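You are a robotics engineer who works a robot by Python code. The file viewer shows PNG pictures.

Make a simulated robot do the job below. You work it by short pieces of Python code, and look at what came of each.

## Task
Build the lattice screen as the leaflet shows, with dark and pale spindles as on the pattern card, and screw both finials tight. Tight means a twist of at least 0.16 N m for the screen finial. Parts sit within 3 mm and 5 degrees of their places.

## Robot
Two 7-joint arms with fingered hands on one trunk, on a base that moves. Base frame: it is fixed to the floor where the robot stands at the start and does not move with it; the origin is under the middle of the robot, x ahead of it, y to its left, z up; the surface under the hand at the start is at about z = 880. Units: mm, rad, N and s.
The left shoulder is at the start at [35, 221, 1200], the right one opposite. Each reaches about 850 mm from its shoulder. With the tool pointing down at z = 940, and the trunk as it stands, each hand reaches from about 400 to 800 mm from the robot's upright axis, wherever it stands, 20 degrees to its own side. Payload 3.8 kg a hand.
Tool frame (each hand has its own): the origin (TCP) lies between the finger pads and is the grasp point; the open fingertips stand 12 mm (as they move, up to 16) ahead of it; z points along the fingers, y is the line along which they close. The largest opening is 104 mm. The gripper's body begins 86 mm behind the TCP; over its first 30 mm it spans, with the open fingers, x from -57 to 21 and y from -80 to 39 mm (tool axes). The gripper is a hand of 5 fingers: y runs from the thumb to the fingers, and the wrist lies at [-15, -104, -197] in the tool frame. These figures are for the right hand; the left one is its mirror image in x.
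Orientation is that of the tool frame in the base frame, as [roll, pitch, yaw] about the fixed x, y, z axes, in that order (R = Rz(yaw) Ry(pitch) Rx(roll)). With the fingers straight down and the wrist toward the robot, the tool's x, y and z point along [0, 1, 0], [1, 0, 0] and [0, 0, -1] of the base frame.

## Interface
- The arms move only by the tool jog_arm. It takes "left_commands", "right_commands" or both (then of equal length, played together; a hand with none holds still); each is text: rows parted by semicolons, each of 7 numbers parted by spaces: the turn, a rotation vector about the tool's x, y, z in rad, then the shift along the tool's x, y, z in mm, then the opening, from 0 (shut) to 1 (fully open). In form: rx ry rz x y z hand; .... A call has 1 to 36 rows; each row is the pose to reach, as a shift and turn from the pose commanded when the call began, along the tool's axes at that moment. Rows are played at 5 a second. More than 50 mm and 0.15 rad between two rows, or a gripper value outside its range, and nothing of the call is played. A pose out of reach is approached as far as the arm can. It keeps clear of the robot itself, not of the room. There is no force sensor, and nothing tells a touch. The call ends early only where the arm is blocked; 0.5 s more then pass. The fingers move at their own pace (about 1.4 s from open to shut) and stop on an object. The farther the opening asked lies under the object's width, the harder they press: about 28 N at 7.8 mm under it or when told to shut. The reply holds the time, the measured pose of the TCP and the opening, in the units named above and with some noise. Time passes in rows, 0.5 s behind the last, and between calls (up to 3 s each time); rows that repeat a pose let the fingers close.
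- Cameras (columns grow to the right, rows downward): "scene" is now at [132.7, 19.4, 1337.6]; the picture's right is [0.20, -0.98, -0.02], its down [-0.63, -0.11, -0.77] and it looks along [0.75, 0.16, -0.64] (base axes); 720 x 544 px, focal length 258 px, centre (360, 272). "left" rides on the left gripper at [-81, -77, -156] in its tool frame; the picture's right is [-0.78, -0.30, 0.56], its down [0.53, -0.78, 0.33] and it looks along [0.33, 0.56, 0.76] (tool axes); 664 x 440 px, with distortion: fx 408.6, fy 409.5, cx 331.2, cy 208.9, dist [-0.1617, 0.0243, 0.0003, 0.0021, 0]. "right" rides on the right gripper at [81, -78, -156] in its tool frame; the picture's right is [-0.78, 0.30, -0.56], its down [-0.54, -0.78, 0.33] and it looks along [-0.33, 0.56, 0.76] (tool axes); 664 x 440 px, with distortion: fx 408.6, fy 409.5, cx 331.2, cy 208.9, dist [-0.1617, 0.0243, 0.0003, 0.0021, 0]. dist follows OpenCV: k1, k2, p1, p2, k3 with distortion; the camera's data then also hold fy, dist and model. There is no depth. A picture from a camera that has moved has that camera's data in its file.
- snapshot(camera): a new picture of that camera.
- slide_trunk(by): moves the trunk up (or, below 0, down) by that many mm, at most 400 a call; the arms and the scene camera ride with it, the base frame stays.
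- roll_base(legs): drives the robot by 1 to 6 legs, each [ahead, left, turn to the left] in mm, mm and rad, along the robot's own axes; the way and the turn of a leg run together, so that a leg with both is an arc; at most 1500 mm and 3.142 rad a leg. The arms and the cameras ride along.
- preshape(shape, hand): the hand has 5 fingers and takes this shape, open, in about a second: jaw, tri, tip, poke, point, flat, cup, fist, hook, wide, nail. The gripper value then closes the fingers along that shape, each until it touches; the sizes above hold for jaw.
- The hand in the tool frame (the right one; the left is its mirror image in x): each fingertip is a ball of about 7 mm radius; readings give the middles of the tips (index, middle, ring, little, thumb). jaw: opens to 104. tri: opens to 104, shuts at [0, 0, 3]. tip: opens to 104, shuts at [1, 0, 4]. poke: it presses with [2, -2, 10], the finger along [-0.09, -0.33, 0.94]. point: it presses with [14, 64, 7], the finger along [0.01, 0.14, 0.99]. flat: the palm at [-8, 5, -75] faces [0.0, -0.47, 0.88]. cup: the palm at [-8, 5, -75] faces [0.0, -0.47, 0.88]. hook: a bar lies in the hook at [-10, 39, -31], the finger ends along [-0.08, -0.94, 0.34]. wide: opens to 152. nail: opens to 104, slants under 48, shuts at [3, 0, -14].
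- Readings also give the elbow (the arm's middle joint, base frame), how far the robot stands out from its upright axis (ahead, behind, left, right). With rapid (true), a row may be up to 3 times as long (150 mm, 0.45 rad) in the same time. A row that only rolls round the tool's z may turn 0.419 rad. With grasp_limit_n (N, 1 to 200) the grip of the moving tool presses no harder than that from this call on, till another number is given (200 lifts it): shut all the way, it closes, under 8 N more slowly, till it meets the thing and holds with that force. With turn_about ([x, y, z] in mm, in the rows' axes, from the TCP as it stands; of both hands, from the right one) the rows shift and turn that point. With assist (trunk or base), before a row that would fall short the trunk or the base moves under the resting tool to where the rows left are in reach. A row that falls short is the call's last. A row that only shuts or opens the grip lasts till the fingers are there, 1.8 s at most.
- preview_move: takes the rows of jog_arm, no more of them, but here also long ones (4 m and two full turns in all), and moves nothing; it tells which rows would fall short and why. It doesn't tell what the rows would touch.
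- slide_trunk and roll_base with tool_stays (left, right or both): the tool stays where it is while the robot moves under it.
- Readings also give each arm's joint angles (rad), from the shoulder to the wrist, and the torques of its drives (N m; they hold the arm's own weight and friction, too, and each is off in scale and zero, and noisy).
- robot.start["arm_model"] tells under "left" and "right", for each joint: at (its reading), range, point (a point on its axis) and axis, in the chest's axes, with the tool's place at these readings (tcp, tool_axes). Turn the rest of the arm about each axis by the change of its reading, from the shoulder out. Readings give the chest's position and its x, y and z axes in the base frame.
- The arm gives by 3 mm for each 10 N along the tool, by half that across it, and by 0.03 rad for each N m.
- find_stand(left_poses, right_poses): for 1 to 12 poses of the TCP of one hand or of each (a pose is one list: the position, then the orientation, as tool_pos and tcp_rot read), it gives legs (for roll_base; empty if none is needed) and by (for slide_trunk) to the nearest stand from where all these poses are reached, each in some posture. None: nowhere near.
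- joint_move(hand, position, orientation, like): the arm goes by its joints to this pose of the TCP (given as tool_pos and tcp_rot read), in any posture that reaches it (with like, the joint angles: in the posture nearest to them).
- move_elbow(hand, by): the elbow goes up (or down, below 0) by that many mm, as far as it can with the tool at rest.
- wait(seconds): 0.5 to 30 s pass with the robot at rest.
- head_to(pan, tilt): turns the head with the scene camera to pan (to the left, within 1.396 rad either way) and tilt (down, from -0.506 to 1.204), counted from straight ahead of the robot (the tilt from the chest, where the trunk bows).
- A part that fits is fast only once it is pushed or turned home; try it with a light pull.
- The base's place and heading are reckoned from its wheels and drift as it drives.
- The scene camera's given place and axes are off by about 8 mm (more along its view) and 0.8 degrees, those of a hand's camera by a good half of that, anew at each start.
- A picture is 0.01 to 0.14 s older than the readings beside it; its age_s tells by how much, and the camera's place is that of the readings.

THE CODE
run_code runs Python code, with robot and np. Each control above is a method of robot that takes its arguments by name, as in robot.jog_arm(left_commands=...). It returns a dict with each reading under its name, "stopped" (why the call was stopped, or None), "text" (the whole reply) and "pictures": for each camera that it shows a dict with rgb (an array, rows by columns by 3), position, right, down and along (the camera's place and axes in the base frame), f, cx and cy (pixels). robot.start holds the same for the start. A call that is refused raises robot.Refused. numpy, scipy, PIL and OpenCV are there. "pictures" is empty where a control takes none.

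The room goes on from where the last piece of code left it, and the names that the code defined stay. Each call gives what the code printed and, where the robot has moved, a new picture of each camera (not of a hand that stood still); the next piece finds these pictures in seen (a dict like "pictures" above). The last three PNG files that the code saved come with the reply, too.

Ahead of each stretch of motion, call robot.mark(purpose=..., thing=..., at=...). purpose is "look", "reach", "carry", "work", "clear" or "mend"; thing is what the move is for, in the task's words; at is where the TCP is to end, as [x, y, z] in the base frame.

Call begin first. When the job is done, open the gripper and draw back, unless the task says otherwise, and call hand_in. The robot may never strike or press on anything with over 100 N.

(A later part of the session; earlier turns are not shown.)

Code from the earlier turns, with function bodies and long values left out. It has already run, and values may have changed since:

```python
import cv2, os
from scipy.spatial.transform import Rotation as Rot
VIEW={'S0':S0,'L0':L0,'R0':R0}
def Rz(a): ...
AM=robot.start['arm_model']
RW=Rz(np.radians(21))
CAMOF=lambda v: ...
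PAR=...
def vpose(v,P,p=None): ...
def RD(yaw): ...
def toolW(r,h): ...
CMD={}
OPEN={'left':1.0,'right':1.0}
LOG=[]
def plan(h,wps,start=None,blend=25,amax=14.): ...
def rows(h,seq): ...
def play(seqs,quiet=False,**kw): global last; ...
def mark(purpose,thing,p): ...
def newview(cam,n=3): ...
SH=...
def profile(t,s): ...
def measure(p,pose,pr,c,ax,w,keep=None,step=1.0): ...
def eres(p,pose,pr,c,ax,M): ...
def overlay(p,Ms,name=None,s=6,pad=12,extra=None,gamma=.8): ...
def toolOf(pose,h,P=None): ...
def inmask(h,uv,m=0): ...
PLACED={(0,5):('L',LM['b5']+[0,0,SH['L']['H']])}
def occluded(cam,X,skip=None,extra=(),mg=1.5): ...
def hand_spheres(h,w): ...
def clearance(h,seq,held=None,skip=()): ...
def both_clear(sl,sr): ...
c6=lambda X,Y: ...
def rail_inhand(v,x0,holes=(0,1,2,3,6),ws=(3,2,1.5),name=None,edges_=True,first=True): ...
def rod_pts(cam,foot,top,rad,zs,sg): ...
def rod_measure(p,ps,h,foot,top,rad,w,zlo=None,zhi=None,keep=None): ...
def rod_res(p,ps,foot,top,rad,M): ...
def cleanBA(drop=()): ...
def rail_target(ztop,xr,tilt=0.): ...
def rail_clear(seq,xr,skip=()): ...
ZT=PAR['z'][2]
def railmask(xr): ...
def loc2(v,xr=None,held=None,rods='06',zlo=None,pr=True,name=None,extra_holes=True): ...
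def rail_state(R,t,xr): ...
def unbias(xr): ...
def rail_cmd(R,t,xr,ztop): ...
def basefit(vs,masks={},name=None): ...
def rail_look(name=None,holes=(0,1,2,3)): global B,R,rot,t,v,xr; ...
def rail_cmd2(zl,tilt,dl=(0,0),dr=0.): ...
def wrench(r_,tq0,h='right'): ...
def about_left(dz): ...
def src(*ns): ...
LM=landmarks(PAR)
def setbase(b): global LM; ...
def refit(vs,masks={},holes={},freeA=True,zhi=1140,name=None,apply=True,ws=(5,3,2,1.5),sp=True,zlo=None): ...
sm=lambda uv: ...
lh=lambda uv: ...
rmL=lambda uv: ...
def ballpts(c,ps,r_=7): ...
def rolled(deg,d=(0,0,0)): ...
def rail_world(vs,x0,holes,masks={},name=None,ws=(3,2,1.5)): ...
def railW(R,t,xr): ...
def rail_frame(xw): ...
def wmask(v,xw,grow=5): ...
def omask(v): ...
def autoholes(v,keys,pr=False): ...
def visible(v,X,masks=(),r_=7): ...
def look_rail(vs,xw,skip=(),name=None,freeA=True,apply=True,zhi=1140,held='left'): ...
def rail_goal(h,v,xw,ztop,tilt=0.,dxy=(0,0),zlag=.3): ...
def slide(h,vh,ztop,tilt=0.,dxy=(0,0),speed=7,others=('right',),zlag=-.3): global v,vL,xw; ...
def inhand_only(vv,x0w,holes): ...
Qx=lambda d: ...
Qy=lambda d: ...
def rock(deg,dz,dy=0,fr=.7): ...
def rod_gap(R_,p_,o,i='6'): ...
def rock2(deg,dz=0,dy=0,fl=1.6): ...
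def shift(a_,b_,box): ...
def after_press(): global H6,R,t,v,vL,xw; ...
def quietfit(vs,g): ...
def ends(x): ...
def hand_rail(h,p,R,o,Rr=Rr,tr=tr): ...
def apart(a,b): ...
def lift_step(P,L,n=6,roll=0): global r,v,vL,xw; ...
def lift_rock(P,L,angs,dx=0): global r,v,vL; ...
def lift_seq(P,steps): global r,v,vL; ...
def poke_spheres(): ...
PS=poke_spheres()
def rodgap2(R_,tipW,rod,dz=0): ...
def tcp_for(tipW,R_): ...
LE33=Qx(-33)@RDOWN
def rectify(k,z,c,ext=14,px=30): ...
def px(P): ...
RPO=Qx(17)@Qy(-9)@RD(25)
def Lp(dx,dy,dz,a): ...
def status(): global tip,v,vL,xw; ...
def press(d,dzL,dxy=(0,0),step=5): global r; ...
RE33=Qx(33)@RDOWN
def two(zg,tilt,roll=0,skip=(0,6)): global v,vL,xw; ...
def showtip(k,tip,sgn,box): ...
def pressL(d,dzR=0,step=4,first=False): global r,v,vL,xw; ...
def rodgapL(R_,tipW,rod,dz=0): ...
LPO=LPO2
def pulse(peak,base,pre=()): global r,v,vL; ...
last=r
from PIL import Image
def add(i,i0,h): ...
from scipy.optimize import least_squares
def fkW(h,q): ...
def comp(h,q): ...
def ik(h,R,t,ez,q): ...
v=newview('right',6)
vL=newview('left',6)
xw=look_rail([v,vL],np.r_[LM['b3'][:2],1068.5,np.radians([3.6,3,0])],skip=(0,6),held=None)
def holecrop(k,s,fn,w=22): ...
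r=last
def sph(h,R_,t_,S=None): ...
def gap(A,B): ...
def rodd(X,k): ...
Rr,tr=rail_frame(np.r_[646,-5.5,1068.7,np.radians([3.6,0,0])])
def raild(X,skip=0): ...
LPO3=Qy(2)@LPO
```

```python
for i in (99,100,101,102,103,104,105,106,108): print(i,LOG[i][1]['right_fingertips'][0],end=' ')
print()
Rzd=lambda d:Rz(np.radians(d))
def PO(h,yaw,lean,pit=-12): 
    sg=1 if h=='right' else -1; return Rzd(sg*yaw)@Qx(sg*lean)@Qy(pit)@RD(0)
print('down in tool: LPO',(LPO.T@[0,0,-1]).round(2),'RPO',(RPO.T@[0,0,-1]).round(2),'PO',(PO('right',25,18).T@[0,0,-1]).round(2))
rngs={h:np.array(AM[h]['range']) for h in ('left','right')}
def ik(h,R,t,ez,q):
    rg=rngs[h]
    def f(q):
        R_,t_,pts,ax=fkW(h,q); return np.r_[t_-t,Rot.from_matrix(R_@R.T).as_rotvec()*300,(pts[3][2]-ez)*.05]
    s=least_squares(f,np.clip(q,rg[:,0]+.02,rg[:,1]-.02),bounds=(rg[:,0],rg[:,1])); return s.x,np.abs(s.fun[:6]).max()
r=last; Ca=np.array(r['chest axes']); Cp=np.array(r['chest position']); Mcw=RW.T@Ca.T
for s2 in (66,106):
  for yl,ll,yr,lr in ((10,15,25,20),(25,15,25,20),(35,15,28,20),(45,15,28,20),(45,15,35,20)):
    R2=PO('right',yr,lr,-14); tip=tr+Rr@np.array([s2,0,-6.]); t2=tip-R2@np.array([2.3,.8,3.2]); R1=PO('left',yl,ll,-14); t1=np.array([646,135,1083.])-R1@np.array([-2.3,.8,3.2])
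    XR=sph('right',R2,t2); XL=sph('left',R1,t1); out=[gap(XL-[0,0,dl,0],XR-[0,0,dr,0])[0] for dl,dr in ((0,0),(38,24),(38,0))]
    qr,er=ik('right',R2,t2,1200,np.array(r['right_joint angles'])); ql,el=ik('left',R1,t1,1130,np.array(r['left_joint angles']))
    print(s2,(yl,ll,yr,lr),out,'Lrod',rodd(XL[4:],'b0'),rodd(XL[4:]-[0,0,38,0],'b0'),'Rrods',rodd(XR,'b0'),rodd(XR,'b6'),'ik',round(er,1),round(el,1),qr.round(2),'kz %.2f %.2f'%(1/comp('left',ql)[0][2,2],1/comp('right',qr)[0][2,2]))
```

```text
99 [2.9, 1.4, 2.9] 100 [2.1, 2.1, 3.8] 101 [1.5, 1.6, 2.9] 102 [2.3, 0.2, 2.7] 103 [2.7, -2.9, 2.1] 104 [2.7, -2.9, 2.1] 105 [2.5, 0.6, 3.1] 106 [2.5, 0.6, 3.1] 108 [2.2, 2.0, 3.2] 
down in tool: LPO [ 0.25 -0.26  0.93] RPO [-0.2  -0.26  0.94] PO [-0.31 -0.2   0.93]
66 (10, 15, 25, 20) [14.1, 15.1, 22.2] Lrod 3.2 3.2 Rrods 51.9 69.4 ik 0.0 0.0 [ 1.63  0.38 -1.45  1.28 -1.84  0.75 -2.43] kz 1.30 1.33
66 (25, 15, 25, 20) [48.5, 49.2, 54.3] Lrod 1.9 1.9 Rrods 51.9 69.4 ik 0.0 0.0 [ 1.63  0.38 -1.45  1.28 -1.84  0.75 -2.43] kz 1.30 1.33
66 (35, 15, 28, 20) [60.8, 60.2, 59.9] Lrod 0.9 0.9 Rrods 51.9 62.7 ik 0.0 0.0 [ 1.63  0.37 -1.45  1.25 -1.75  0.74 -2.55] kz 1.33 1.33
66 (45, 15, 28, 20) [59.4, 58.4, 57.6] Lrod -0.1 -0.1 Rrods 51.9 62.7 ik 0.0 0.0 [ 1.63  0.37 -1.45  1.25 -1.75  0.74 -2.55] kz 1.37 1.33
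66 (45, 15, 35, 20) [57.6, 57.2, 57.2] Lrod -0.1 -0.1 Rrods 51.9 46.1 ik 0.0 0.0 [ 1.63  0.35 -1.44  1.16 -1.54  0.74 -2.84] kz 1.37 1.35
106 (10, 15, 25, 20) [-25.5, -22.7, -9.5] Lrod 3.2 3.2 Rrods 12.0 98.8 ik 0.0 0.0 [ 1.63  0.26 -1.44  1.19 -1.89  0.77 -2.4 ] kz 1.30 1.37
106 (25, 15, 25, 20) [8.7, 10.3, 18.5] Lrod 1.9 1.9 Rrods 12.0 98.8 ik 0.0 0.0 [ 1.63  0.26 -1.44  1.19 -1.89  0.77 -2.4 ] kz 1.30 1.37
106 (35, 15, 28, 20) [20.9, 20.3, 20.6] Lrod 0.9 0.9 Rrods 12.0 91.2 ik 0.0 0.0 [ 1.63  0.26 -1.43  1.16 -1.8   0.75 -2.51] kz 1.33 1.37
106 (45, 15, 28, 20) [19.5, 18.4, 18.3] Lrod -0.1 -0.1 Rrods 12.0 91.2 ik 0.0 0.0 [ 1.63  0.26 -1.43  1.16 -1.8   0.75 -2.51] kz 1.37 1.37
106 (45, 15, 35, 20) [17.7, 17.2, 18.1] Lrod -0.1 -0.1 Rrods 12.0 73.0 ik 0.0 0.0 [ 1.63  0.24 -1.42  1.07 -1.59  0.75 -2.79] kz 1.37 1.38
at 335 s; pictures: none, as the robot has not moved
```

```python
R1=PO('left',33,19,-14); R2=PO('right',27,20,-14)
tipL=tr+Rr@np.array([139.8,0,-6.]); tipR=tr+Rr@np.array([100,0,-6.]); print(tipL,tipR)
t1=tipL-R1@np.array([-2.3,.8,3.2]); t2=tipR-R2@np.array([2.3,.8,3.2]); print(t1,t2)
XL=sph('left',R1,t1); XR=sph('right',R2,t2); print([gap(XL-[0,0,dl,0],XR-[0,0,dr,0]) for dl,dr in ((0,0),(38,24),(38,0),(-10,10))],rodd(XL[4:],'b0'),rodd(XR,'b0'),rodd(XR,'b6'),raild(XL,9),raild(XR,9))
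Rc,tc=CMD['right']
sr1=plan('right',[(tc+[-1,-22,30],Qy(-4)@RE33,46,12),(tc+[-8,-52,52],RE33,46,22)],start=(Rc,tc,46/104))
sr1=[(tc,Rc,46/104)]+sr1
clearance('right',sr1)
print([hand_rail('right',p,R,o*104,Rr,tr)[0] for p,R,o in sr1])
pA=sr1[-1][0]
sr2=plan('right',[(np.array([572,-172,1112.]),PO('right',12,26,-8),0,35),(np.array([572,-40,1112.]),R2,0,40),(t2+[-12,-10,16],R2,0,30),(t2+[0,0,5],R2,0,8)],start=(RE33,pA,0))
print(len(sr2),[(rodd(sph('right',R,p),'b6'),rodd(sph('right',R,p),'b0'),raild(sph('right',R,p)),gap(XL,sph('right',R,p))[0]) for p,R,o in sr2])
pv=robot.preview_move(left_commands=rows('left',[(t1+[0,0,5],R1,0)]*3+[(t1+[0,0,-38],R1,0)]),right_commands=rows('right',[(pA,RE33,0),(np.array([572,-40,1112.]),R2,0),(t2+[0,0,5],R2,0),(t2-[0,0,24],R2,0)])); print(pv['text'])
```

```text
[ 647.71  133.64 1083.47] [ 647.22   93.92 1080.97]
[ 648.11  137.1  1085.47] [ 647.27   90.4  1082.92]
[(25.8, 0, 0), (26.0, 2, 0), (28.1, 6, 0), (27.6, 0, 3)] 1.9 18.0 89.4 25.4 23.4
clear [('b6', 8.5), ((0, 5), 53.5), ((0, 4), 83.7), ((0, 3), 119.7)]
[([-0.0, -30.0, 3.0], 9.3), ([-0.0, -30.0, 3.0], 9.7), ([-0.0, -30.0, 3.0], 10.7), ([-0.0, -30.0, 3.0], 16.2), ([-9.0, 30.0, 4.0], 24.3), ([-9.0, 30.0, 4.0], 38.9), ([-9.0, 30.0, 4.0], 46.2)]
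15 [(32.6, 286.5, 45.0, 294.7), (39.9, 286.3, 49.9, 294.8), (49.6, 286.2, 64.6, 294.9), (45.0, 265.6, 71.1, 274.4), (35.4, 229.5, 70.1, 238.3), (21.3, 192.8, 69.1, 202.8), (28.1, 159.6, 65.1, 171.4), (42.6, 131.9, 54.5, 143.6), (57.8, 104.1, 42.0, 115.4), (72.7, 76.5, 30.3, 87.2), (87.5, 49.7, 20.6, 59.6), (93.1, 32.5, 15.7, 41.7), (93.2, 26.2, 12.3, 34.7), (91.8, 21.5, 7.8, 29.5), (90.8, 18.0, 4.0, 25.8)]
every row is in reach
left fingertips at the last pose, as now bent (base frame): [[662.0, 215.0, 1041.0], [646.0, 244.0, 1084.0], [645.0, 262.0, 1084.0], [645.0, 275.0, 1087.0], [646.0, 227.0, 1083.0]]
right fingertips at the last pose, as now bent (base frame): [[681.0, 192.0, 1059.0], [693.0, 180.0, 1052.0], [695.0, 129.0, 1105.0], [703.0, 119.0, 1106.0], [664.0, 164.0, 1048.0]]
at 335 s; pictures: scene
```

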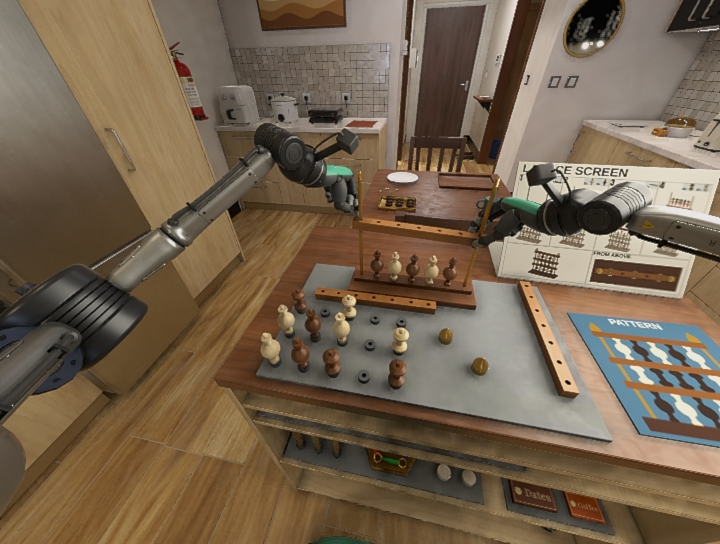

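```python
Rl,tl=CMD['left']; lagL=np.array([-1.2,-.1,-1])
sl1=plan('left',[(tl+[0,1.5,7],Rl,0,8),(t1+[0,2.5,7]-lagL,R1,0,25)])
print([rodd(sph('left',R,p+lagL),'b0') for p,R,o in sl1])
mark('mend','first rail',pA)
r=play({'left':sl1,'right':sr1})
r=robot.preshape(shape='poke',hand='right'); OPEN['right']=0; print(r['right_fingertips'],r['stopped'])
mark('mend','first rail',t2+[0,0,5])
r=play({'right':sr2}); print(r['left_fingertips'][0],r['right_fingertips'][0])
tqL=np.array(r['left_joint torques']); tqR=np.array(r['right_joint torques'])
def two2(zg,tilt,roll=0,skip=(0,6)):
    global v,vL,xw
    wrench(r,tqL,'left'); wrench(r,tqR,'right')
    v=newview('right',3); vL=newview('left',3)
    xw=look_rail([v,vL],np.r_[LM['b3'][:2],zg,np.radians([tilt,roll,0])],skip=skip,held=None); print(ends(xw)); Rr,tr=rail_frame(xw)
    for h,vv in (('left',vL),('right',v)):
        R,t=toolOf(vpose(vv,PAR),h); print('  ',h,'tip in rail',((np.array(r[h+'_fingertips'])[0]@R.T+t-tr)@Rr).round(1).tolist(),r[h+'_fingertips'][0])
```

```text
[1.9, 2.0, 1.9, 1.8, 1.9, 2.0, 2.1, 2.2]
left at [ 649.29  141.09 1090.  ] err [-0.02  1.39 -3.47] rot [0.1  0.3  0.16] w 0.0 q [ 1.22  0.63 -0.71  1.29  1.41 -1.15 -0.01]
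right at [ 639.21 -177.89 1101.4 ] err [ 2.4   0.59 -5.  ] rot [-0.11 -0.37  0.09] w 45.8 q [ 1.76  0.9  -1.57  1.42 -1.41  0.83 -2.46]
[[1.8, 0.9, 3.1], [-8.9, -3.7, -42.6], [-25.0, -7.5, -48.6], [-38.2, -8.3, -55.0], [14.3, 0.2, -38.6]] None
right at [ 649.59   90.52 1083.7 ] err [ 2.31  0.12 -4.22] rot [-0.36 -0.69  0.1 ] w 0.1 q [ 1.75  0.28 -1.62  1.19 -1.7   0.66 -2.45]
[-1.7, 0.4, 3.5] [1.8, 0.9, 3.1]
at 343 s; pictures: scene, right, left
```

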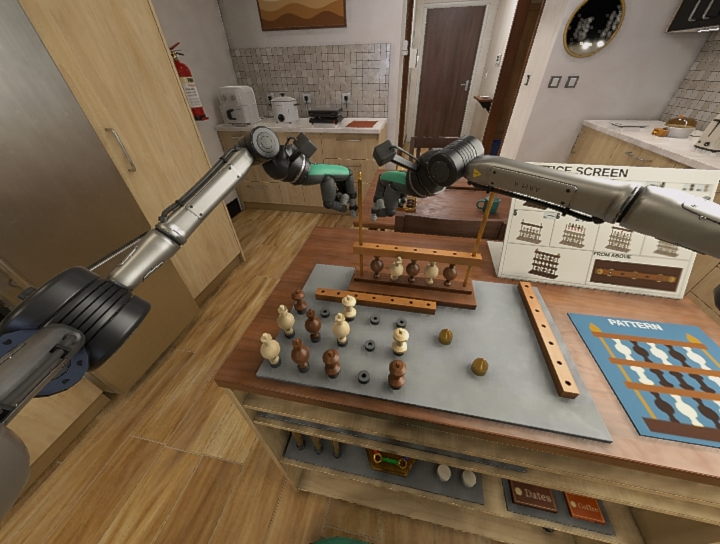

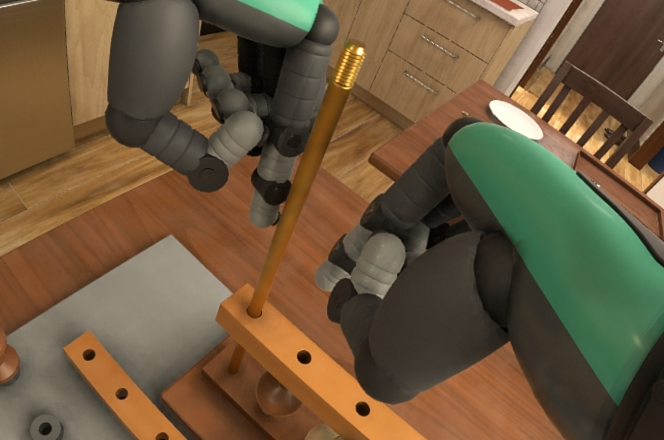

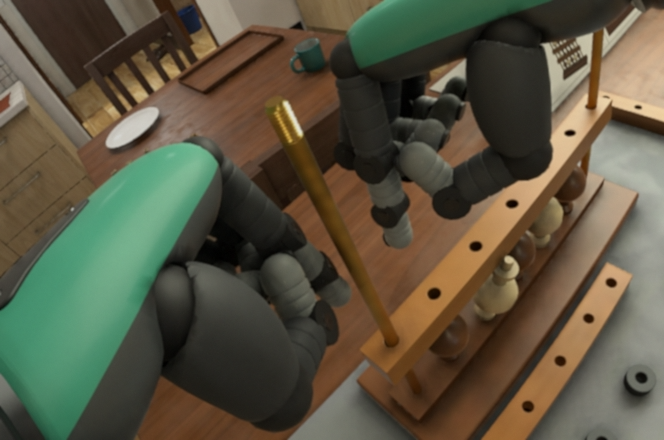

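```python
v=newview('right',6); vL=newview('left',6); vS=newview('scene',6)
def crop(k,box,fn,f=4,g=.75):
    u0,v0,u1,v1=box; im=cv2.resize(VIEW[k]['rgb'][v0:v1,u0:u1],None,fx=f,fy=f,interpolation=cv2.INTER_CUBIC); Image.fromarray((255*(im/255.)**g).astype(np.uint8)).save(fn)
crop(vL,(340,80,664,440),'a.png',3); crop(v,(150,270,450,440),'b.png',4); crop(vS,(335,225,495,315),'c.png',8)
```

```text
at 343 s; pictures: a.png, b.png, c.png
```

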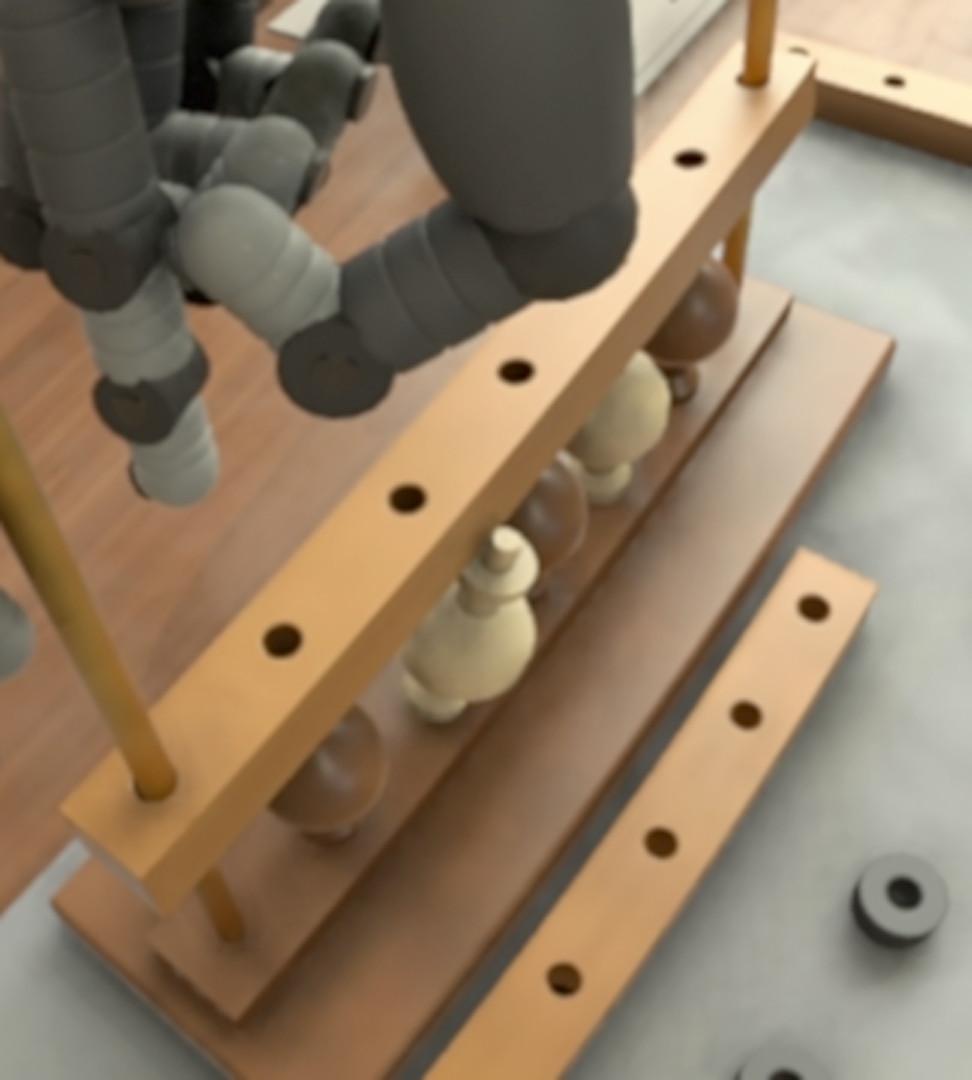

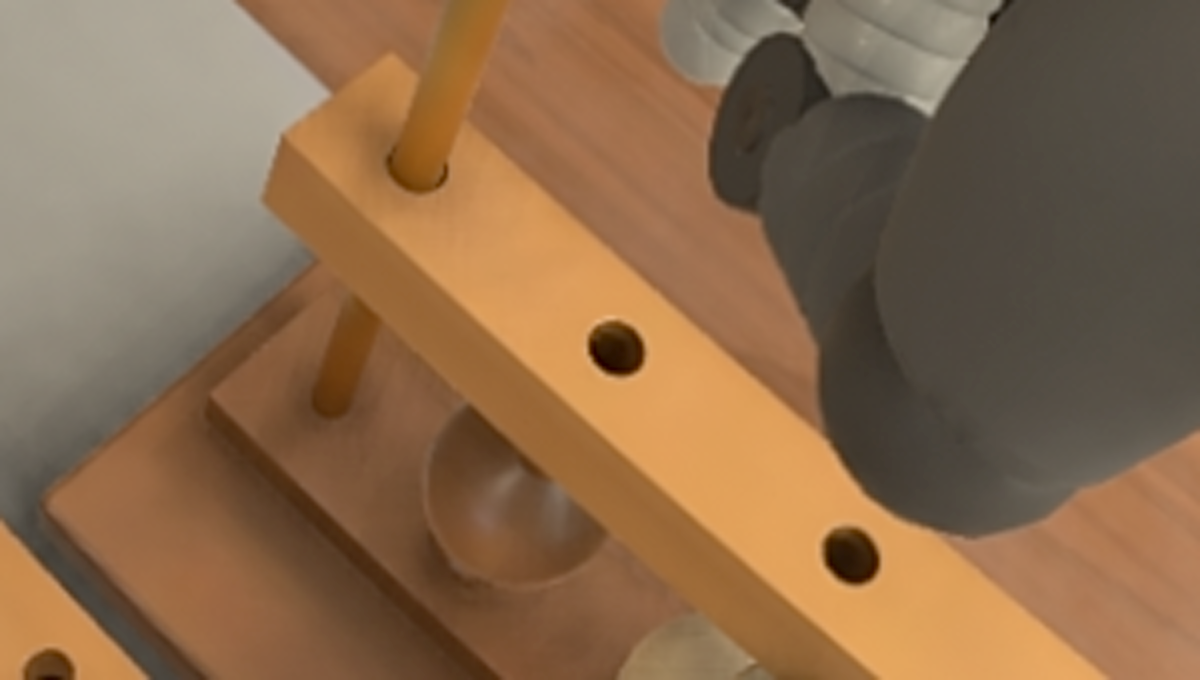

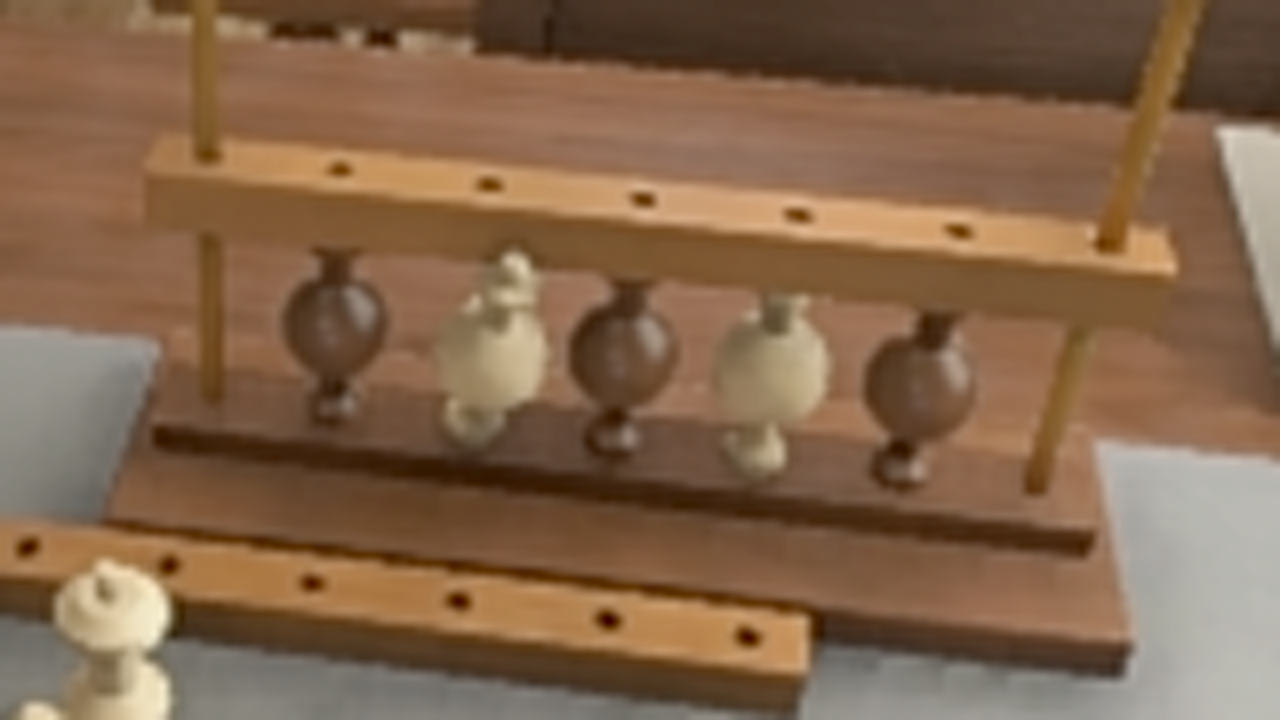

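```python
P42=PLACED.pop((0,2))
xw=look_rail([v,vL],np.r_[LM['b3'][:2],1012,0,0,0],skip=(),held=None); print(ends(xw))
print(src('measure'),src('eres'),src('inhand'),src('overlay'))
print(LM['b2'],LM['b1'])
```

```text
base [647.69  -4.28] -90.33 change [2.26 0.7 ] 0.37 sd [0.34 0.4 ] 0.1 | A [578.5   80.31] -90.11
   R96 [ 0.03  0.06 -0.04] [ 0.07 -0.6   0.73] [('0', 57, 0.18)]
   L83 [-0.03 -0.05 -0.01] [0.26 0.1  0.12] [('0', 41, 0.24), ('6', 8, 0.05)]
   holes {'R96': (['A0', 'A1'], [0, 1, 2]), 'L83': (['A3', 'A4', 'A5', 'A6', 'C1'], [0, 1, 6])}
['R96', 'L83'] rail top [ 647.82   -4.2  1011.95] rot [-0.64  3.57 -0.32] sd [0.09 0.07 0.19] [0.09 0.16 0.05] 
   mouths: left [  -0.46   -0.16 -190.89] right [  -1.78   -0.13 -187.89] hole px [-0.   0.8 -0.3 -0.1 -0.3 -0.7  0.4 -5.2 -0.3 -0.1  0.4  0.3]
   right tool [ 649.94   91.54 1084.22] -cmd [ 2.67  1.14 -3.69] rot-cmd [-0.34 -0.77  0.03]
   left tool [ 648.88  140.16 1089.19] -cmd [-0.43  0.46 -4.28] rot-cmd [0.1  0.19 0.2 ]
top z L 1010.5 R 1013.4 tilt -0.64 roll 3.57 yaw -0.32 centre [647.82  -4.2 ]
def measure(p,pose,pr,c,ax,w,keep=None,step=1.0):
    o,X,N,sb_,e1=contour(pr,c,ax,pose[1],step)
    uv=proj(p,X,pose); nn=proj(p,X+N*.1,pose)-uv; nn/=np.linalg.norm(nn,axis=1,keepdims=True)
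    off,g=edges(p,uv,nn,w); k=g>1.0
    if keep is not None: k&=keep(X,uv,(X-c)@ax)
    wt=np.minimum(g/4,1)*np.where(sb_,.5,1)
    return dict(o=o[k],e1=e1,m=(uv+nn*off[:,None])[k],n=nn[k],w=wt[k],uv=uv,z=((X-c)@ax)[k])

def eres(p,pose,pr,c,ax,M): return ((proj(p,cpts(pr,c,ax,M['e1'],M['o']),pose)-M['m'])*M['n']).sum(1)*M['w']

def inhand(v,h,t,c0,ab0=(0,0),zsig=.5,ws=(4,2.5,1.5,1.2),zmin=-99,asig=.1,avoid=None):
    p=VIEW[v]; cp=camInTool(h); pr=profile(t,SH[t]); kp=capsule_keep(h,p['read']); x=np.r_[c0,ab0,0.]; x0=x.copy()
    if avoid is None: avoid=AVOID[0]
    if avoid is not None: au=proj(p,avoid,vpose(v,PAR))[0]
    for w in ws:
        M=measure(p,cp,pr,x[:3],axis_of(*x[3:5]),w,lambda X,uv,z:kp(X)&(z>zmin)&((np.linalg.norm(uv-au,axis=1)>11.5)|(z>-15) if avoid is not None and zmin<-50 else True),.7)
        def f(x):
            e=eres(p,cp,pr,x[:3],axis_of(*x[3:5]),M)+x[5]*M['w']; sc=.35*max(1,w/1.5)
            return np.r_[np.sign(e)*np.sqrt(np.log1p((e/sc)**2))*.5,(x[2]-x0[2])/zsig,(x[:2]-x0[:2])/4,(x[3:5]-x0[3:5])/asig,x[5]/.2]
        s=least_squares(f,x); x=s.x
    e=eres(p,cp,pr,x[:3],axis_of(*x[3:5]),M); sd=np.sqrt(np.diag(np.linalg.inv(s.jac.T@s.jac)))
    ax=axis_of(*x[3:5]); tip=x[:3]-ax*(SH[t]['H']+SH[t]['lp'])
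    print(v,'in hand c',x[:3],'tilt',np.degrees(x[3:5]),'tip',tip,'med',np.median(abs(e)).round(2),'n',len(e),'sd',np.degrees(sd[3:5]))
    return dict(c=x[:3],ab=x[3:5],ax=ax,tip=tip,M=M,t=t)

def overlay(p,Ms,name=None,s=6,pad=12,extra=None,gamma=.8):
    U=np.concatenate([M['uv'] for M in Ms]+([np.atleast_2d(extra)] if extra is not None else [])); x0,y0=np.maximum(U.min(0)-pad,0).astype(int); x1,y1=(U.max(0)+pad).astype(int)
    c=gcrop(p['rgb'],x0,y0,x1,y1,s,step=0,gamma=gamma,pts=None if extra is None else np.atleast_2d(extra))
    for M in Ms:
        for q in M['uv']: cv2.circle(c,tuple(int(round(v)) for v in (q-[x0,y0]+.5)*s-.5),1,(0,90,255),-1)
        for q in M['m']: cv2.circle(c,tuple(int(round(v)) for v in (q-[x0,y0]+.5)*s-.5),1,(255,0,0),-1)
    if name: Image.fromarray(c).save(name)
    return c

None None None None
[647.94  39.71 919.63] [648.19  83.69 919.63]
at 343 s; pictures: none, as the robot has not moved
```

```python
xw=look_rail([v,vL],xw,skip=(0,6),held=None); print(ends(xw))
def fit_world(vs,t,c0,ax0,ws=(6,4,2.5,1.5),xw=None,name='a.png',key=None,zr=(-99,99)):
    pr=profile(t,SH[t]); x=np.r_[c0,ax0[0]/ax0[2],ax0[1]/ax0[2]]; x0=x.copy(); A=lambda x:np.r_[x[3:5],1]/np.linalg.norm(np.r_[x[3:5],1])
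    Rr,tr=rail_frame(xw) if xw is not None else (None,None)
    def hidden(cam,X):
        if xw is None: return np.zeros(len(X),bool)
        u=np.linspace(0.003,1,120)[None,:,None]**2; Y=((X[:,None]*(1-u)+cam*u)-tr)@Rr
        return (abs(Y-[0,0,10])<[146,12.5,10.5]).all(-1).any(1)
    for w in ws:
        Ms=[]
        for k in vs:
            ps=vpose(k,PAR); h=CAMOF(k); om=omask(k) if k[0]!='S' else (lambda uv:np.zeros(len(uv),bool)); im=(lambda uv:inmask(h,uv)) if k[0]!='S' else om
            M=measure(VIEW[k],ps,pr,x[:3],A(x),w*(.5 if k[0]=='S' else 1),lambda X,uv,z:(z>zr[0])&(z<zr[1])&~hidden(ps[1],X)&~im(uv)&~om(uv)&~occluded(ps[1],X,key)&(X[:,2]>c0[2]-SH[t]['H']),1.)
            if len(M['m'])>4: Ms.append((k,ps,M))
        def f(x):
            r=[(x[:3]-x0[:3])/4,(x[3:]-x0[3:])/.2]
            for k,ps,M in Ms:
                e=eres(VIEW[k],ps,pr,x[:3],A(x),M); r.append(np.sign(e)*np.sqrt(np.log1p((e/(.4*max(1,w/2)))**2))*.5)
            return np.concatenate(r)
        s=least_squares(f,x); x=s.x
    sd=np.sqrt(np.diag(np.linalg.inv(s.jac.T@s.jac))); ax=A(x); H=SH[t]['H']
    print('c',x[:3],'lean',np.degrees(np.arctan(x[3:])),'sd',sd[:3],np.degrees(sd[3:]),'foot',x[:3]-H*ax,'low tip',x[:3]-(H+9.2)*ax,'top collar',x[:3]+H*ax,'top tip',x[:3]+(H+9.2)*ax,[(k,len(M['m'])) for k,_,M in Ms])
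    if name:
        ims=[overlay(VIEW[k],[M],None,8,pad=12) for k,_,M in Ms]; hh=max(i.shape[0] for i in ims)
        Image.fromarray(np.hstack([np.pad(i,((0,hh-i.shape[0]),(0,0),(0,0))) for i in ims])).save(name)
    return x[:3],ax
PAR.setdefault('v'+vS,np.zeros(6))
ax0=np.array([-.25,-.08,1.]); ax0/=np.linalg.norm(ax0)
c4,ax4=fit_world([vL,vS,v],'L',LM['b2']+[0,0,2]+ax0*34.8,ax0,xw=xw)
```

```text
base [647.72  -4.27] -90.32 change [0.03 0.01] 0.0 sd [0.34 0.4 ] 0.1 | A [578.53  80.33] -90.11
   R96 [ 0.04  0.06 -0.04] [ 0.08 -0.62  0.75] [('0', 56, 0.19)]
   L83 [-0.03 -0.05 -0.01] [0.22 0.11 0.14] [('0', 42, 0.18), ('6', 13, 0.05)]
   holes {'R96': (['A0', 'A1'], [1, 2]), 'L83': (['A3', 'A4', 'A5', 'A6', 'C1'], [1])}
['R96', 'L83'] rail top [ 648.77   -4.51 1009.63] rot [0.6  3.75 0.21] sd [0.28 0.08 0.67] [0.44 0.16 0.2 ] 
   mouths: left [  -0.67   -0.03 -190.39] right [   0.17   -0.02 -193.01] hole px [ 0.1  0.3 -0.3 -0.3  0.  -0.2]
   right tool [ 649.97   91.55 1084.23] -cmd [ 2.7   1.15 -3.69] rot-cmd [-0.34 -0.77  0.03]
   left tool [ 648.91  140.19 1089.19] -cmd [-0.4   0.49 -4.28] rot-cmd [0.1  0.19 0.2 ]
top z L 1010.9 R 1008.3 tilt 0.60 roll 3.75 yaw 0.21 centre [648.77  -4.51]
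c [638.97  34.89 955.78] lean [-12.67  -6.2 ] sd [0.16 0.15 0.36] [0.33 0.41] foot [646.57  38.56 922.01] low tip [648.57  39.53 913.08] top collar [631.38  31.22 989.55] top tip [629.37  30.26 998.48] [('L83', 122), ('S19', 178), ('R96', 15)]
at 343 s; pictures: a.png
```

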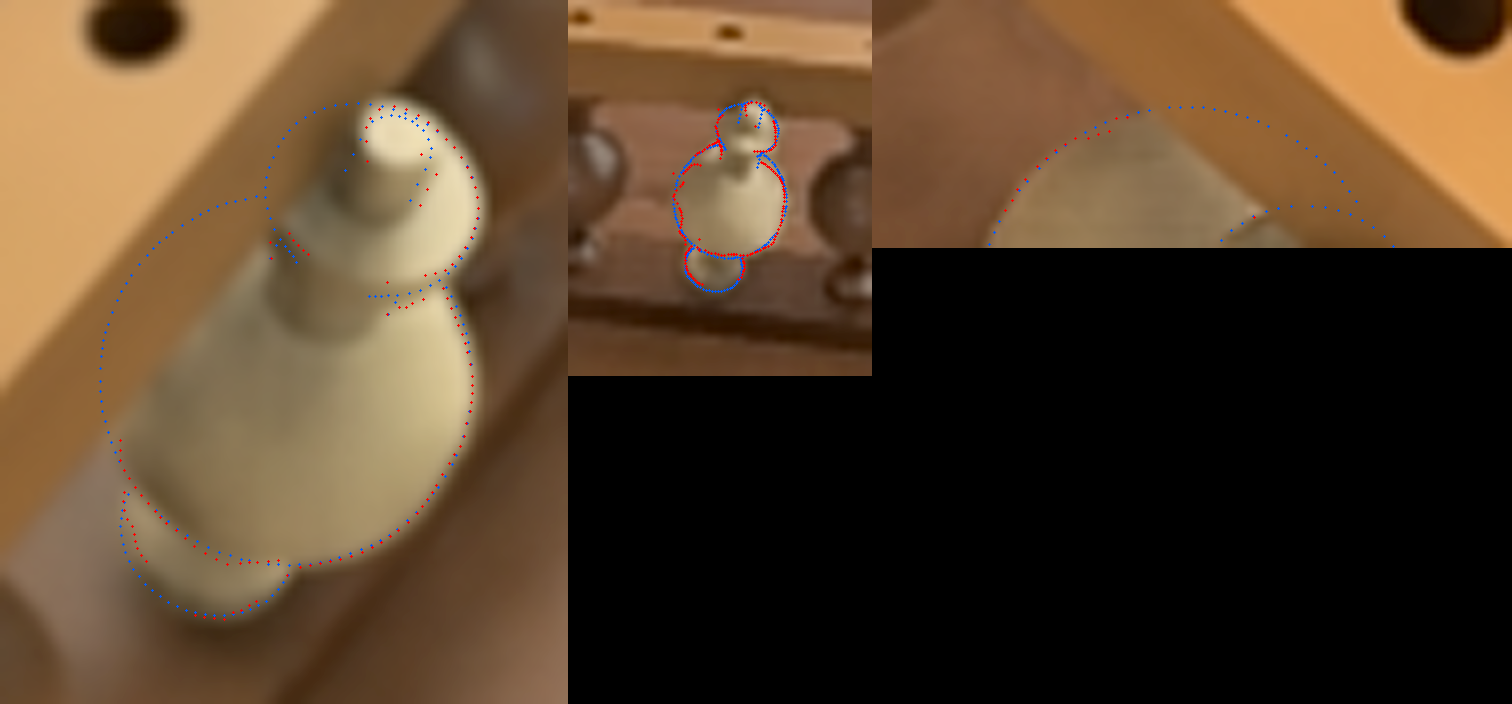

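```python
r=last
LAG={'left':np.array([-1.2,-.1,-1.]),'right':np.array([-.4,-.6,-.2])}
for h in ('left','right'):
    R_,t_=toolW(r,h); CMD[h]=(R_,t_-LAG[h])
print(np.degrees(Rot.from_matrix(LE33@RD(0).T).as_rotvec()),np.degrees(Rot.from_matrix(RE33@RD(0).T).as_rotvec()))
R25=Rzd(-.3)@Qx(25)@RD(0); LE=Rzd(-.3)@Qx(-33)@RD(0)
pR=np.array([647.,-22,1062.]); pL=np.array([647.,174,1072.])
sl=plan('left',[(pL,LE,0,30)]); sr=plan('right',[(pR,R25,0,30)])
print([(rodd(sph('left',R,p),'b0')) for p,R,o in sl],[(rodd(sph('right',R,p),'b0'),rodd(sph('right',R,p),'b6')) for p,R,o in sr])
Rr,tr=rail_frame(np.r_[648,-4.3,1011,0,0,0])
for h,p,R in (('left',pL,LE),('right',pR,R25),('right',np.array([647.,-28,1000]),R25),('right',np.array([647.,-28,1020]),R25),('left',np.array([647.,116,1003]),LE)):
    for o in (104,30):
        S=hand_spheres(h,o); X=np.c_[S[:,:3]@R.T+p,S[:,3]]; print(h,p,o,rodd(X,'b0'),rodd(X,'b6'),raild(X))
print(apart((pL,LE,1),(np.array([647.,30,999]),R25,.3)),apart((np.array([647.,116,1003]),LE,.3),(np.array([647.,-28,999]),R25,.3)))
pv=robot.preview_move(left_commands=rows('left',[(pL,LE,0)]*3+[(np.array([647.,116,1000]),LE,0)]),right_commands=rows('right',[(pR,R25,0),(np.array([647.,0,999]),R25,0),(np.array([647.,30,999]),R25,0),(np.array([647.,-28,999]),R25,0)])); print(pv['text'][:200])
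```

```text
[-33.   0.   0.] [33.  0.  0.]
[4.8, 9.0, 14.2, 19.5, 24.7, 30.0, 34.1, 35.7] [(25.2, 87.5), (42.4, 79.1), (64.4, 66.6), (86.3, 52.4), (108.2, 34.0), (124.7, 17.5), (131.2, 11.2)]
left [ 647.  174. 1072.] 104 59.7 291.5 73.3
left [ 647.  174. 1072.] 30 34.9 286.7 59.9
right [ 647.  -22. 1062.] 104 137.2 11.2 57.2
right [ 647.  -22. 1062.] 30 126.9 11.2 38.3
right [ 647.  -28. 1000.] 104 130.9 5.3 7.6
right [ 647.  -28. 1000.] 30 130.9 5.3 2.6
right [ 647.  -28. 1020.] 104 132.8 5.3 27.2
right [ 647.  -28. 1020.] 30 132.8 5.3 2.8
left [ 647.  116. 1003.] 104 19.4 234.9 15.8
left [ 647.  116. 1003.] 30 10.2 228.9 1.8
(np.float64(105.4), [-86.0, -85.0, -167.0], [86.0, -85.0, -167.0]) (np.float64(89.5), [-86.0, -85.0, -167.0], [86.0, -85.0, -167.0])
every row is in reach
left fingertips at the last pose, as now bent (base frame): [[665.0, 193.0, 998.0], [647.0, 226.0, 1034.0], [638.0, 241.0, 1032.0], [632.0, 253.0, 1031.0], [654.0, 211.0, 1037.0]
at 343 s; pictures: scene
```

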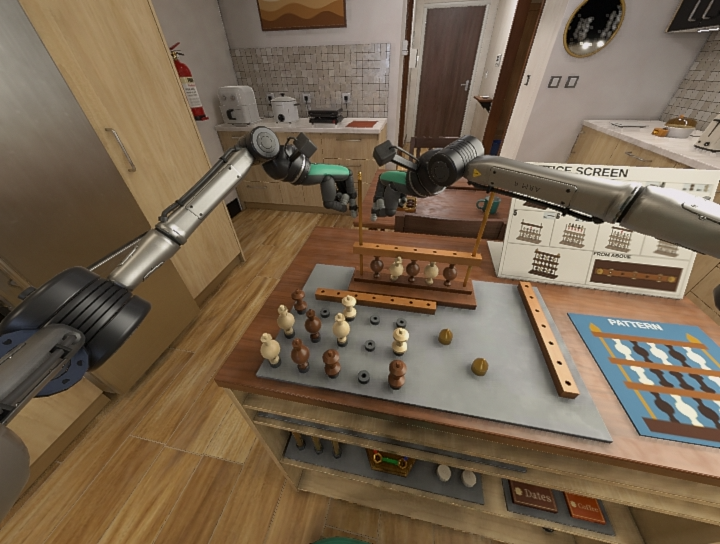

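```python
R20=Rzd(-.3)@Qx(20)@RD(0); pR=np.array([647.,-4,1055.])
for p in (pR,np.array([647.,-14,1000])):
    S=hand_spheres('right',104); X=np.c_[S[:,:3]@R20.T+p,S[:,3]]; print(rodd(X,'b6'),raild(X))
mark('mend','pale long spindle',pR)
r=play({'left':plan('left',[(pL,LE,0,30)]),'right':plan('right',[(pR,R20,0,30)])})
for h in ('right','left'):
    r=robot.preshape(shape='tri',hand=h); OPEN[h]=1; print(r['stopped'],r[h+'_grip_width'])
last=r
v=newview('right',3); vL=newview('left',3)
xw=look_rail([v,vL],np.r_[LM['b3'][:2],1011,0,.06,0],skip=(0,6),held=None); print(ends(xw))
c4,ax4=fit_world([vL,v],'L',c4,ax4,ws=(3,2,1.5),xw=xw)
```

```text
35.5 52.9
25.6 11.2
left at [ 644.99  173.16 1070.9 ] err [-2.01 -0.84 -1.1 ] rot [-0.   -0.12  0.02] w 0.0 q [ 1.16  0.73 -0.73  1.4   1.26 -1.15  0.62]
right at [ 646.88   -3.88 1056.1 ] err [-0.12  0.12  1.1 ] rot [ 0.34 -0.02 -0.3 ] w 0.1 q [ 1.81  0.42 -1.71  1.31 -1.79  0.9  -2.  ]
None 96.6
None 93.8
base [647.7   -4.55] -90.35 change [-0.02 -0.28] -0.03 sd [0.25 0.33] 0.09 | A [578.91  80.08] -90.21
   R97 [ 0.13  0.03 -0.01] [-0.53 -1.18  1.03] [('0', 59, 0.2), ('6', 12, 0.05)]
   L84 [ 0.05 -0.02  0.05] [ 0.25 -0.44  1.02] [('0', 62, 0.09)]
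   holes {'R97': (['A1', 'A2', 'A3', 'A4'], [1, 2]), 'L84': (['A3', 'A4', 'A5', 'A6'], [1, 2, 3, 4])}
['R97', 'L84'] rail top [ 648.54   -4.47 1010.49] rot [0.33 3.7  0.06] sd [0.04 0.06 0.12] [0.12 0.13 0.04] 
   mouths: left [  -0.56    0.2  -190.15] right [  -0.34    0.2  -191.55] hole px [ 0.2  0.1  0.1 -0.1 -0.1 -0.1 -0.1 -0.1 -0.1 -0.  -0.1  0. ]
   right tool [ 647.61   -3.2  1053.93] -cmd [ 0.61  0.8  -1.07] rot-cmd [ 0.24 -0.08 -0.21]
   left tool [ 646.33  173.42 1070.79] -cmd [-0.67 -0.58 -1.21] rot-cmd [ 0.02 -0.07 -0.07]
top z L 1011.2 R 1009.8 tilt 0.33 roll 3.70 yaw 0.06 centre [648.54  -4.47]
c [639.39  34.64 955.58] lean [-12.53  -7.39] sd [0.09 0.08 0.32] [0.26 0.39] foot [646.88  39.02 921.87] low tip [648.86  40.17 912.96] top collar [631.9   30.27 989.29] top tip [629.92  29.11 998.2 ] [('L84', 107), ('R97', 101)]
at 352 s; pictures: scene, right, left, a.png
```

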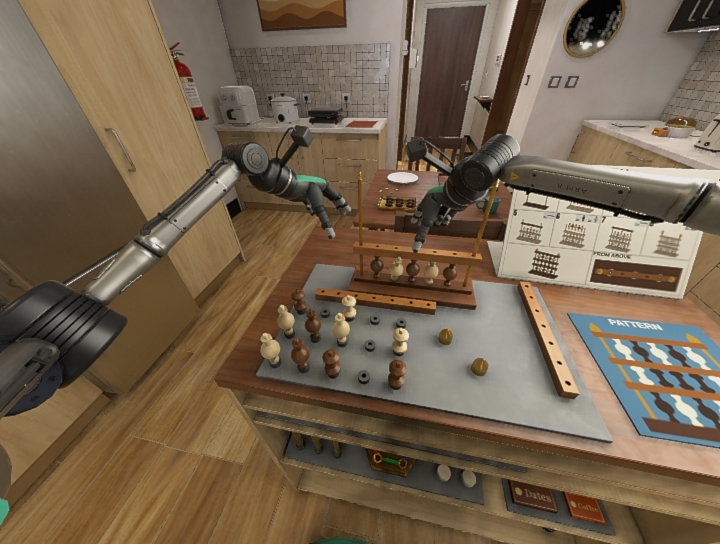

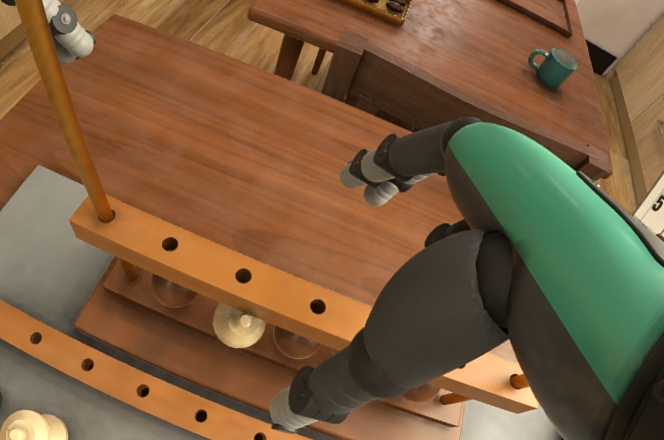

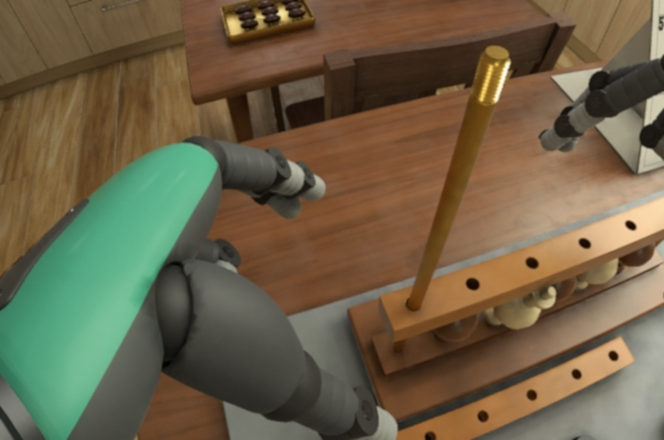

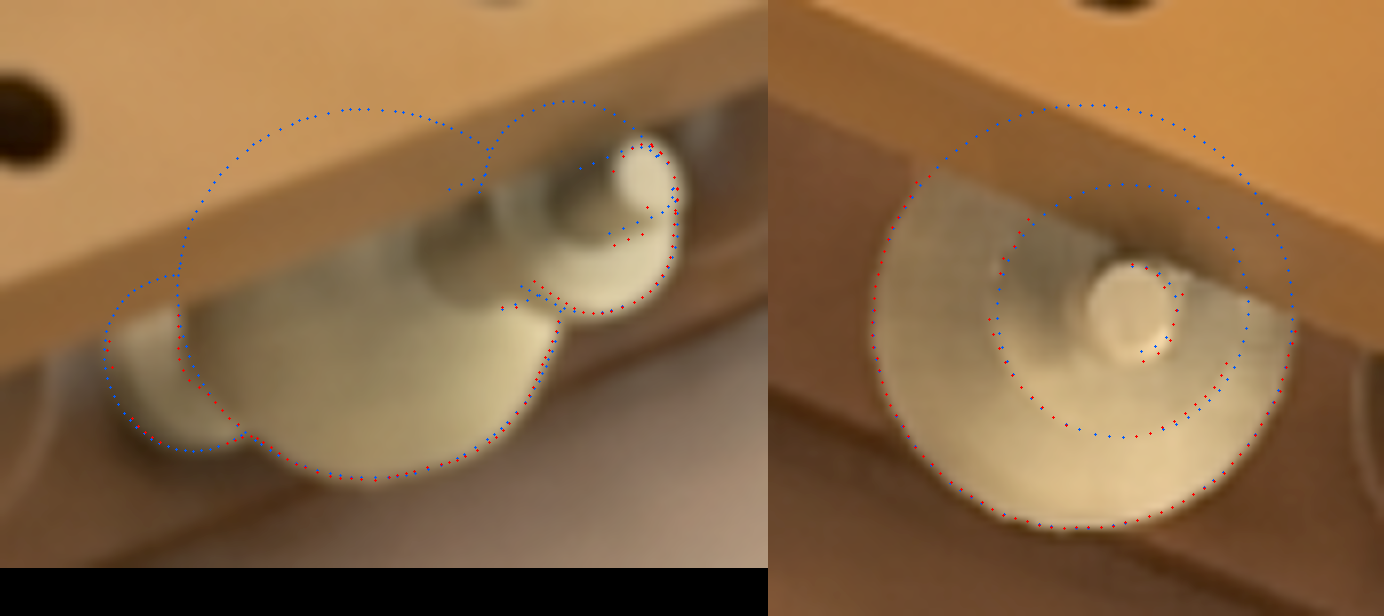

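```python
LG=Qx(-10)@Qy(-30)@RD(0)
tipsL=np.array([[-7,7,4.],[10,7,4]])
Vc=np.array([631.9-13.3-7,30.5,988.]); pG=Vc-LG@tipsL.mean(0); print(pG,(tipsL@LG.T+pG))
PLACED[(0,2)]=('L',np.array([639.4,34.6,955.6]))
sl=plan('left',[(np.array([583,168,1058.]),Qx(-25)@Qy(-15)@RD(0),20,26),(np.array([585,70,1015.]),LG,0,32),(pG-LAG['left']+[-8,3,4],LG,0,20),(pG-LAG['left'],LG,0,8)])
pP=np.array([647.8,-14.,1000.5]); lagR=np.array([.6,.8,-1.])
sr=plan('right',[(pP-lagR+[0,2,25],R20,52,10),(pP-lagR,R20,42,8)])
clearance('left',sl); clearance('right',sr); both_clear(sl,sr)
Rr,tr=rail_frame(xw); print([hand_rail('left',p,R,o*104,Rr,tr)[0][1] for p,R,o in sl],[hand_rail('right',p,R,o*104,Rr,tr)[0][1] for p,R,o in sr])
print(apart((pG+[14,9,0],LG,0),(pP+[0,0,12],R20,.23)),hand_rail('left',pG+[14,9,0],LG,0,Rr,tr+[0,0,12]))
n=max(len(sl),len(sr)); pv=robot.preview_move(left_commands=rows('left',sl+[sl[-1]]*(n-len(sl))),right_commands=rows('right',sr+[sr[-1]]*(n-len(sr)))); print(pv['text'][:200])
```

```text
[603.54  29.02 988.23] [[611.6   22.13 989.48]
 [611.6   38.87 986.52]]
clear [((0, 2), 2.0), ('other hand', 19.0), ((0, 3), 21.0), ('b0', 29.2)]
clear [((0, 3), 15.5), ((0, 4), 23.2), ('b6', 25.0), ((0, 5), 34.1)]
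hands apart [107. 104. 103. 104. 100.  83.  71.  71.  61.  48.  30.  23.  21.]
[68.5, 60.5, 56.3, 54.0, 52.8, 41.2, 34.7, 30.0, 26.0, 21.1, 15.7, 10.8, 5.4] [43.8, 32.1, 20.5, 13.4, 11.0, 9.6, 8.7]
(np.float64(30.2), [-9.0, 22.0, -5.0], [-0.0, -20.0, 3.0]) [([-9.0, 22.0, -5.0], -6.0), ([9.0, 22.0, -5.0], -5.3), ([9.0, 24.0, -14.0], -4.0)]
every row is in reach
left fingertips at the last pose, as now bent (base frame): [[705.0, 115.0, 1016.0], [699.0, 131.0, 1012.0], [611.0, 118.0, 1027.0], [602.0, 127.0, 1030.0], [609.0, 77.0, 957.0]]
at 354 s; pictures: scene
```

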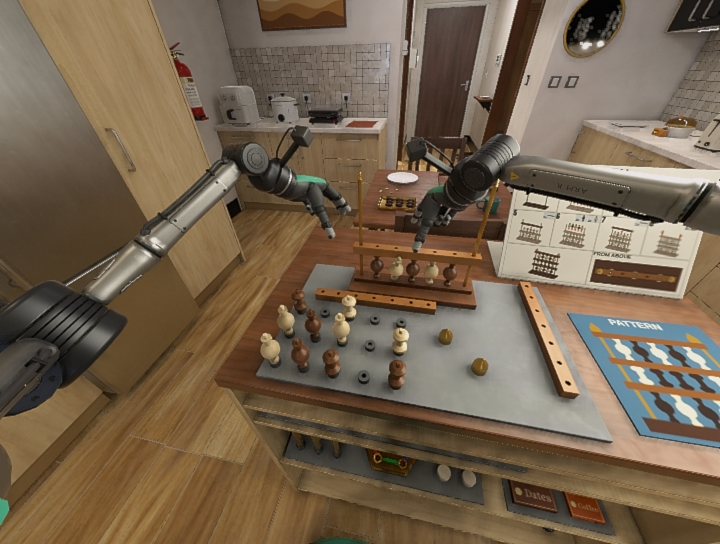

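```python
LG=Qx(-10)@Qy(-37)@RD(0)
Vc=np.array([631.9-13.3-9,30.5,988.]); pG=Vc-LG@tipsL.mean(0)
sl=plan('left',[(np.array([583,168,1058.]),Qx(-25)@Qy(-18)@RD(0),10,24),(np.array([583,70,1015.]),LG,0,32),(pG-LAG['left']+[-8,3,4],LG,0,20),(pG-LAG['left'],LG,0,8)])
clearance('left',sl); both_clear(sl,sr)
mark('mend','pale long spindle',pG)
r=play({'left':sl,'right':sr}); print(r['left_fingertips'],r['right_fingertips'])
del PLACED[(0,2)]
v=newview('right',3); vL=newview('left',3)
xw=look_rail([v,vL],xw,skip=(0,6),held=None); print(ends(xw))
c4,ax4=fit_world([v],'L',c4,ax4,ws=(2,1.5),xw=xw,name=None)
def tipsW(h,vv,r_=None):
    R,t=toolOf(vpose(vv,PAR),h); return np.array((r_ or VIEW[vv]['read'])[h+'_fingertips'])[[0,1,4]]@R.T+t
print(tipsW('left',vL,r),tipsW('right',v,r))
```

```text
clear [((0, 2), 5.1), ('other hand', 16.5), ((0, 3), 23.5), ('b0', 29.4)]
hands apart [107. 104. 103. 105. 107. 101.  87.  82.  73.  64.  51.  32.  24.  21.]
left at [600.48  29.57 985.3 ] err [-2.32  0.62 -2.96] rot [ 0.03 -0.16 -0.39] w 0.0 q [ 0.84  0.52 -1.04  1.88 -0.24 -1.15  1.36]
right at [ 646.09  -15.68 1003.  ] err [-1.11 -0.88  1.5 ] rot [ 0.28  0.08 -0.03] w 40.4 q [ 1.73  0.45 -1.75  1.33 -1.87  0.81 -1.97]
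[[-8.0, 2.2, 4.2], [11.3, -0.4, 1.4], [25.1, -7.7, -57.4], [36.6, -8.9, -63.0], [0.3, -2.8, 2.7]] [[9.2, 28.0, 3.8], [-9.6, 27.8, 3.0], [-25.7, -7.2, -55.3], [-35.9, -7.8, -61.4], [0.3, -28.3, 3.2]]
base [646.93  -4.89] -90.19 change [-0.77 -0.34] 0.16 sd [0.6  0.63] 0.12 | A [577.79  79.68] -90.13
   R98 [ 0.    0.03 -0.02] [-0.14  0.67 -0.44] [('0', 53, 0.21), ('6', 15, 0.09)]
   L85 [-0.03  0.01  0.03] [-0.05 -0.36  0.92] [('0', 30, 0.89), ('6', 56, 0.18)]
   holes {'R98': ([], [1, 2, 3]), 'L85': (['A5', 'A6'], [4, 5])}
['R98', 'L85'] rail top [ 648.47   -4.63 1010.87] rot [0.84 3.91 0.16] sd [0.07 0.07 0.1 ] [0.06 0.14 0.04] 
   mouths: left [  -0.1     0.54 -188.61] right [   0.47    0.57 -192.3 ] hole px [ 1.1  0.5  0.7  0.3 -0.2  0.1 -1.1 -0.2 -1.1  0.4]
   right tool [ 646.26  -14.3  1002.6 ] -cmd [-0.94  0.5   1.1 ] rot-cmd [ 0.24 -0.07 -0.12]
   left tool [600.99  29.15 986.43] -cmd [-1.81  0.21 -1.82] rot-cmd [ 0.15 -0.25 -0.27]
top z L 1012.7 R 1009.0 tilt 0.84 roll 3.91 yaw 0.16 centre [648.47  -4.63]
c [639.87  34.65 955.76] lean [-12.67  -6.61] sd [1.8  0.44 3.79] [9.17 2.72] foot [647.45  38.56 922.01] low tip [649.46  39.6  913.09] top collar [632.29  30.74 989.5 ] top tip [630.28  29.71 998.42] [('R98', 9)]
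[[605.24  20.9  985.82]
 [601.58  40.05 983.16]
 [600.4   28.79 982.6 ]] [[ 674.33   -4.56 1002.25]
 [ 674.01  -22.47  996.5 ]
 [ 617.97  -12.7   999.67]]
at 358 s; pictures: scene, right, left
```

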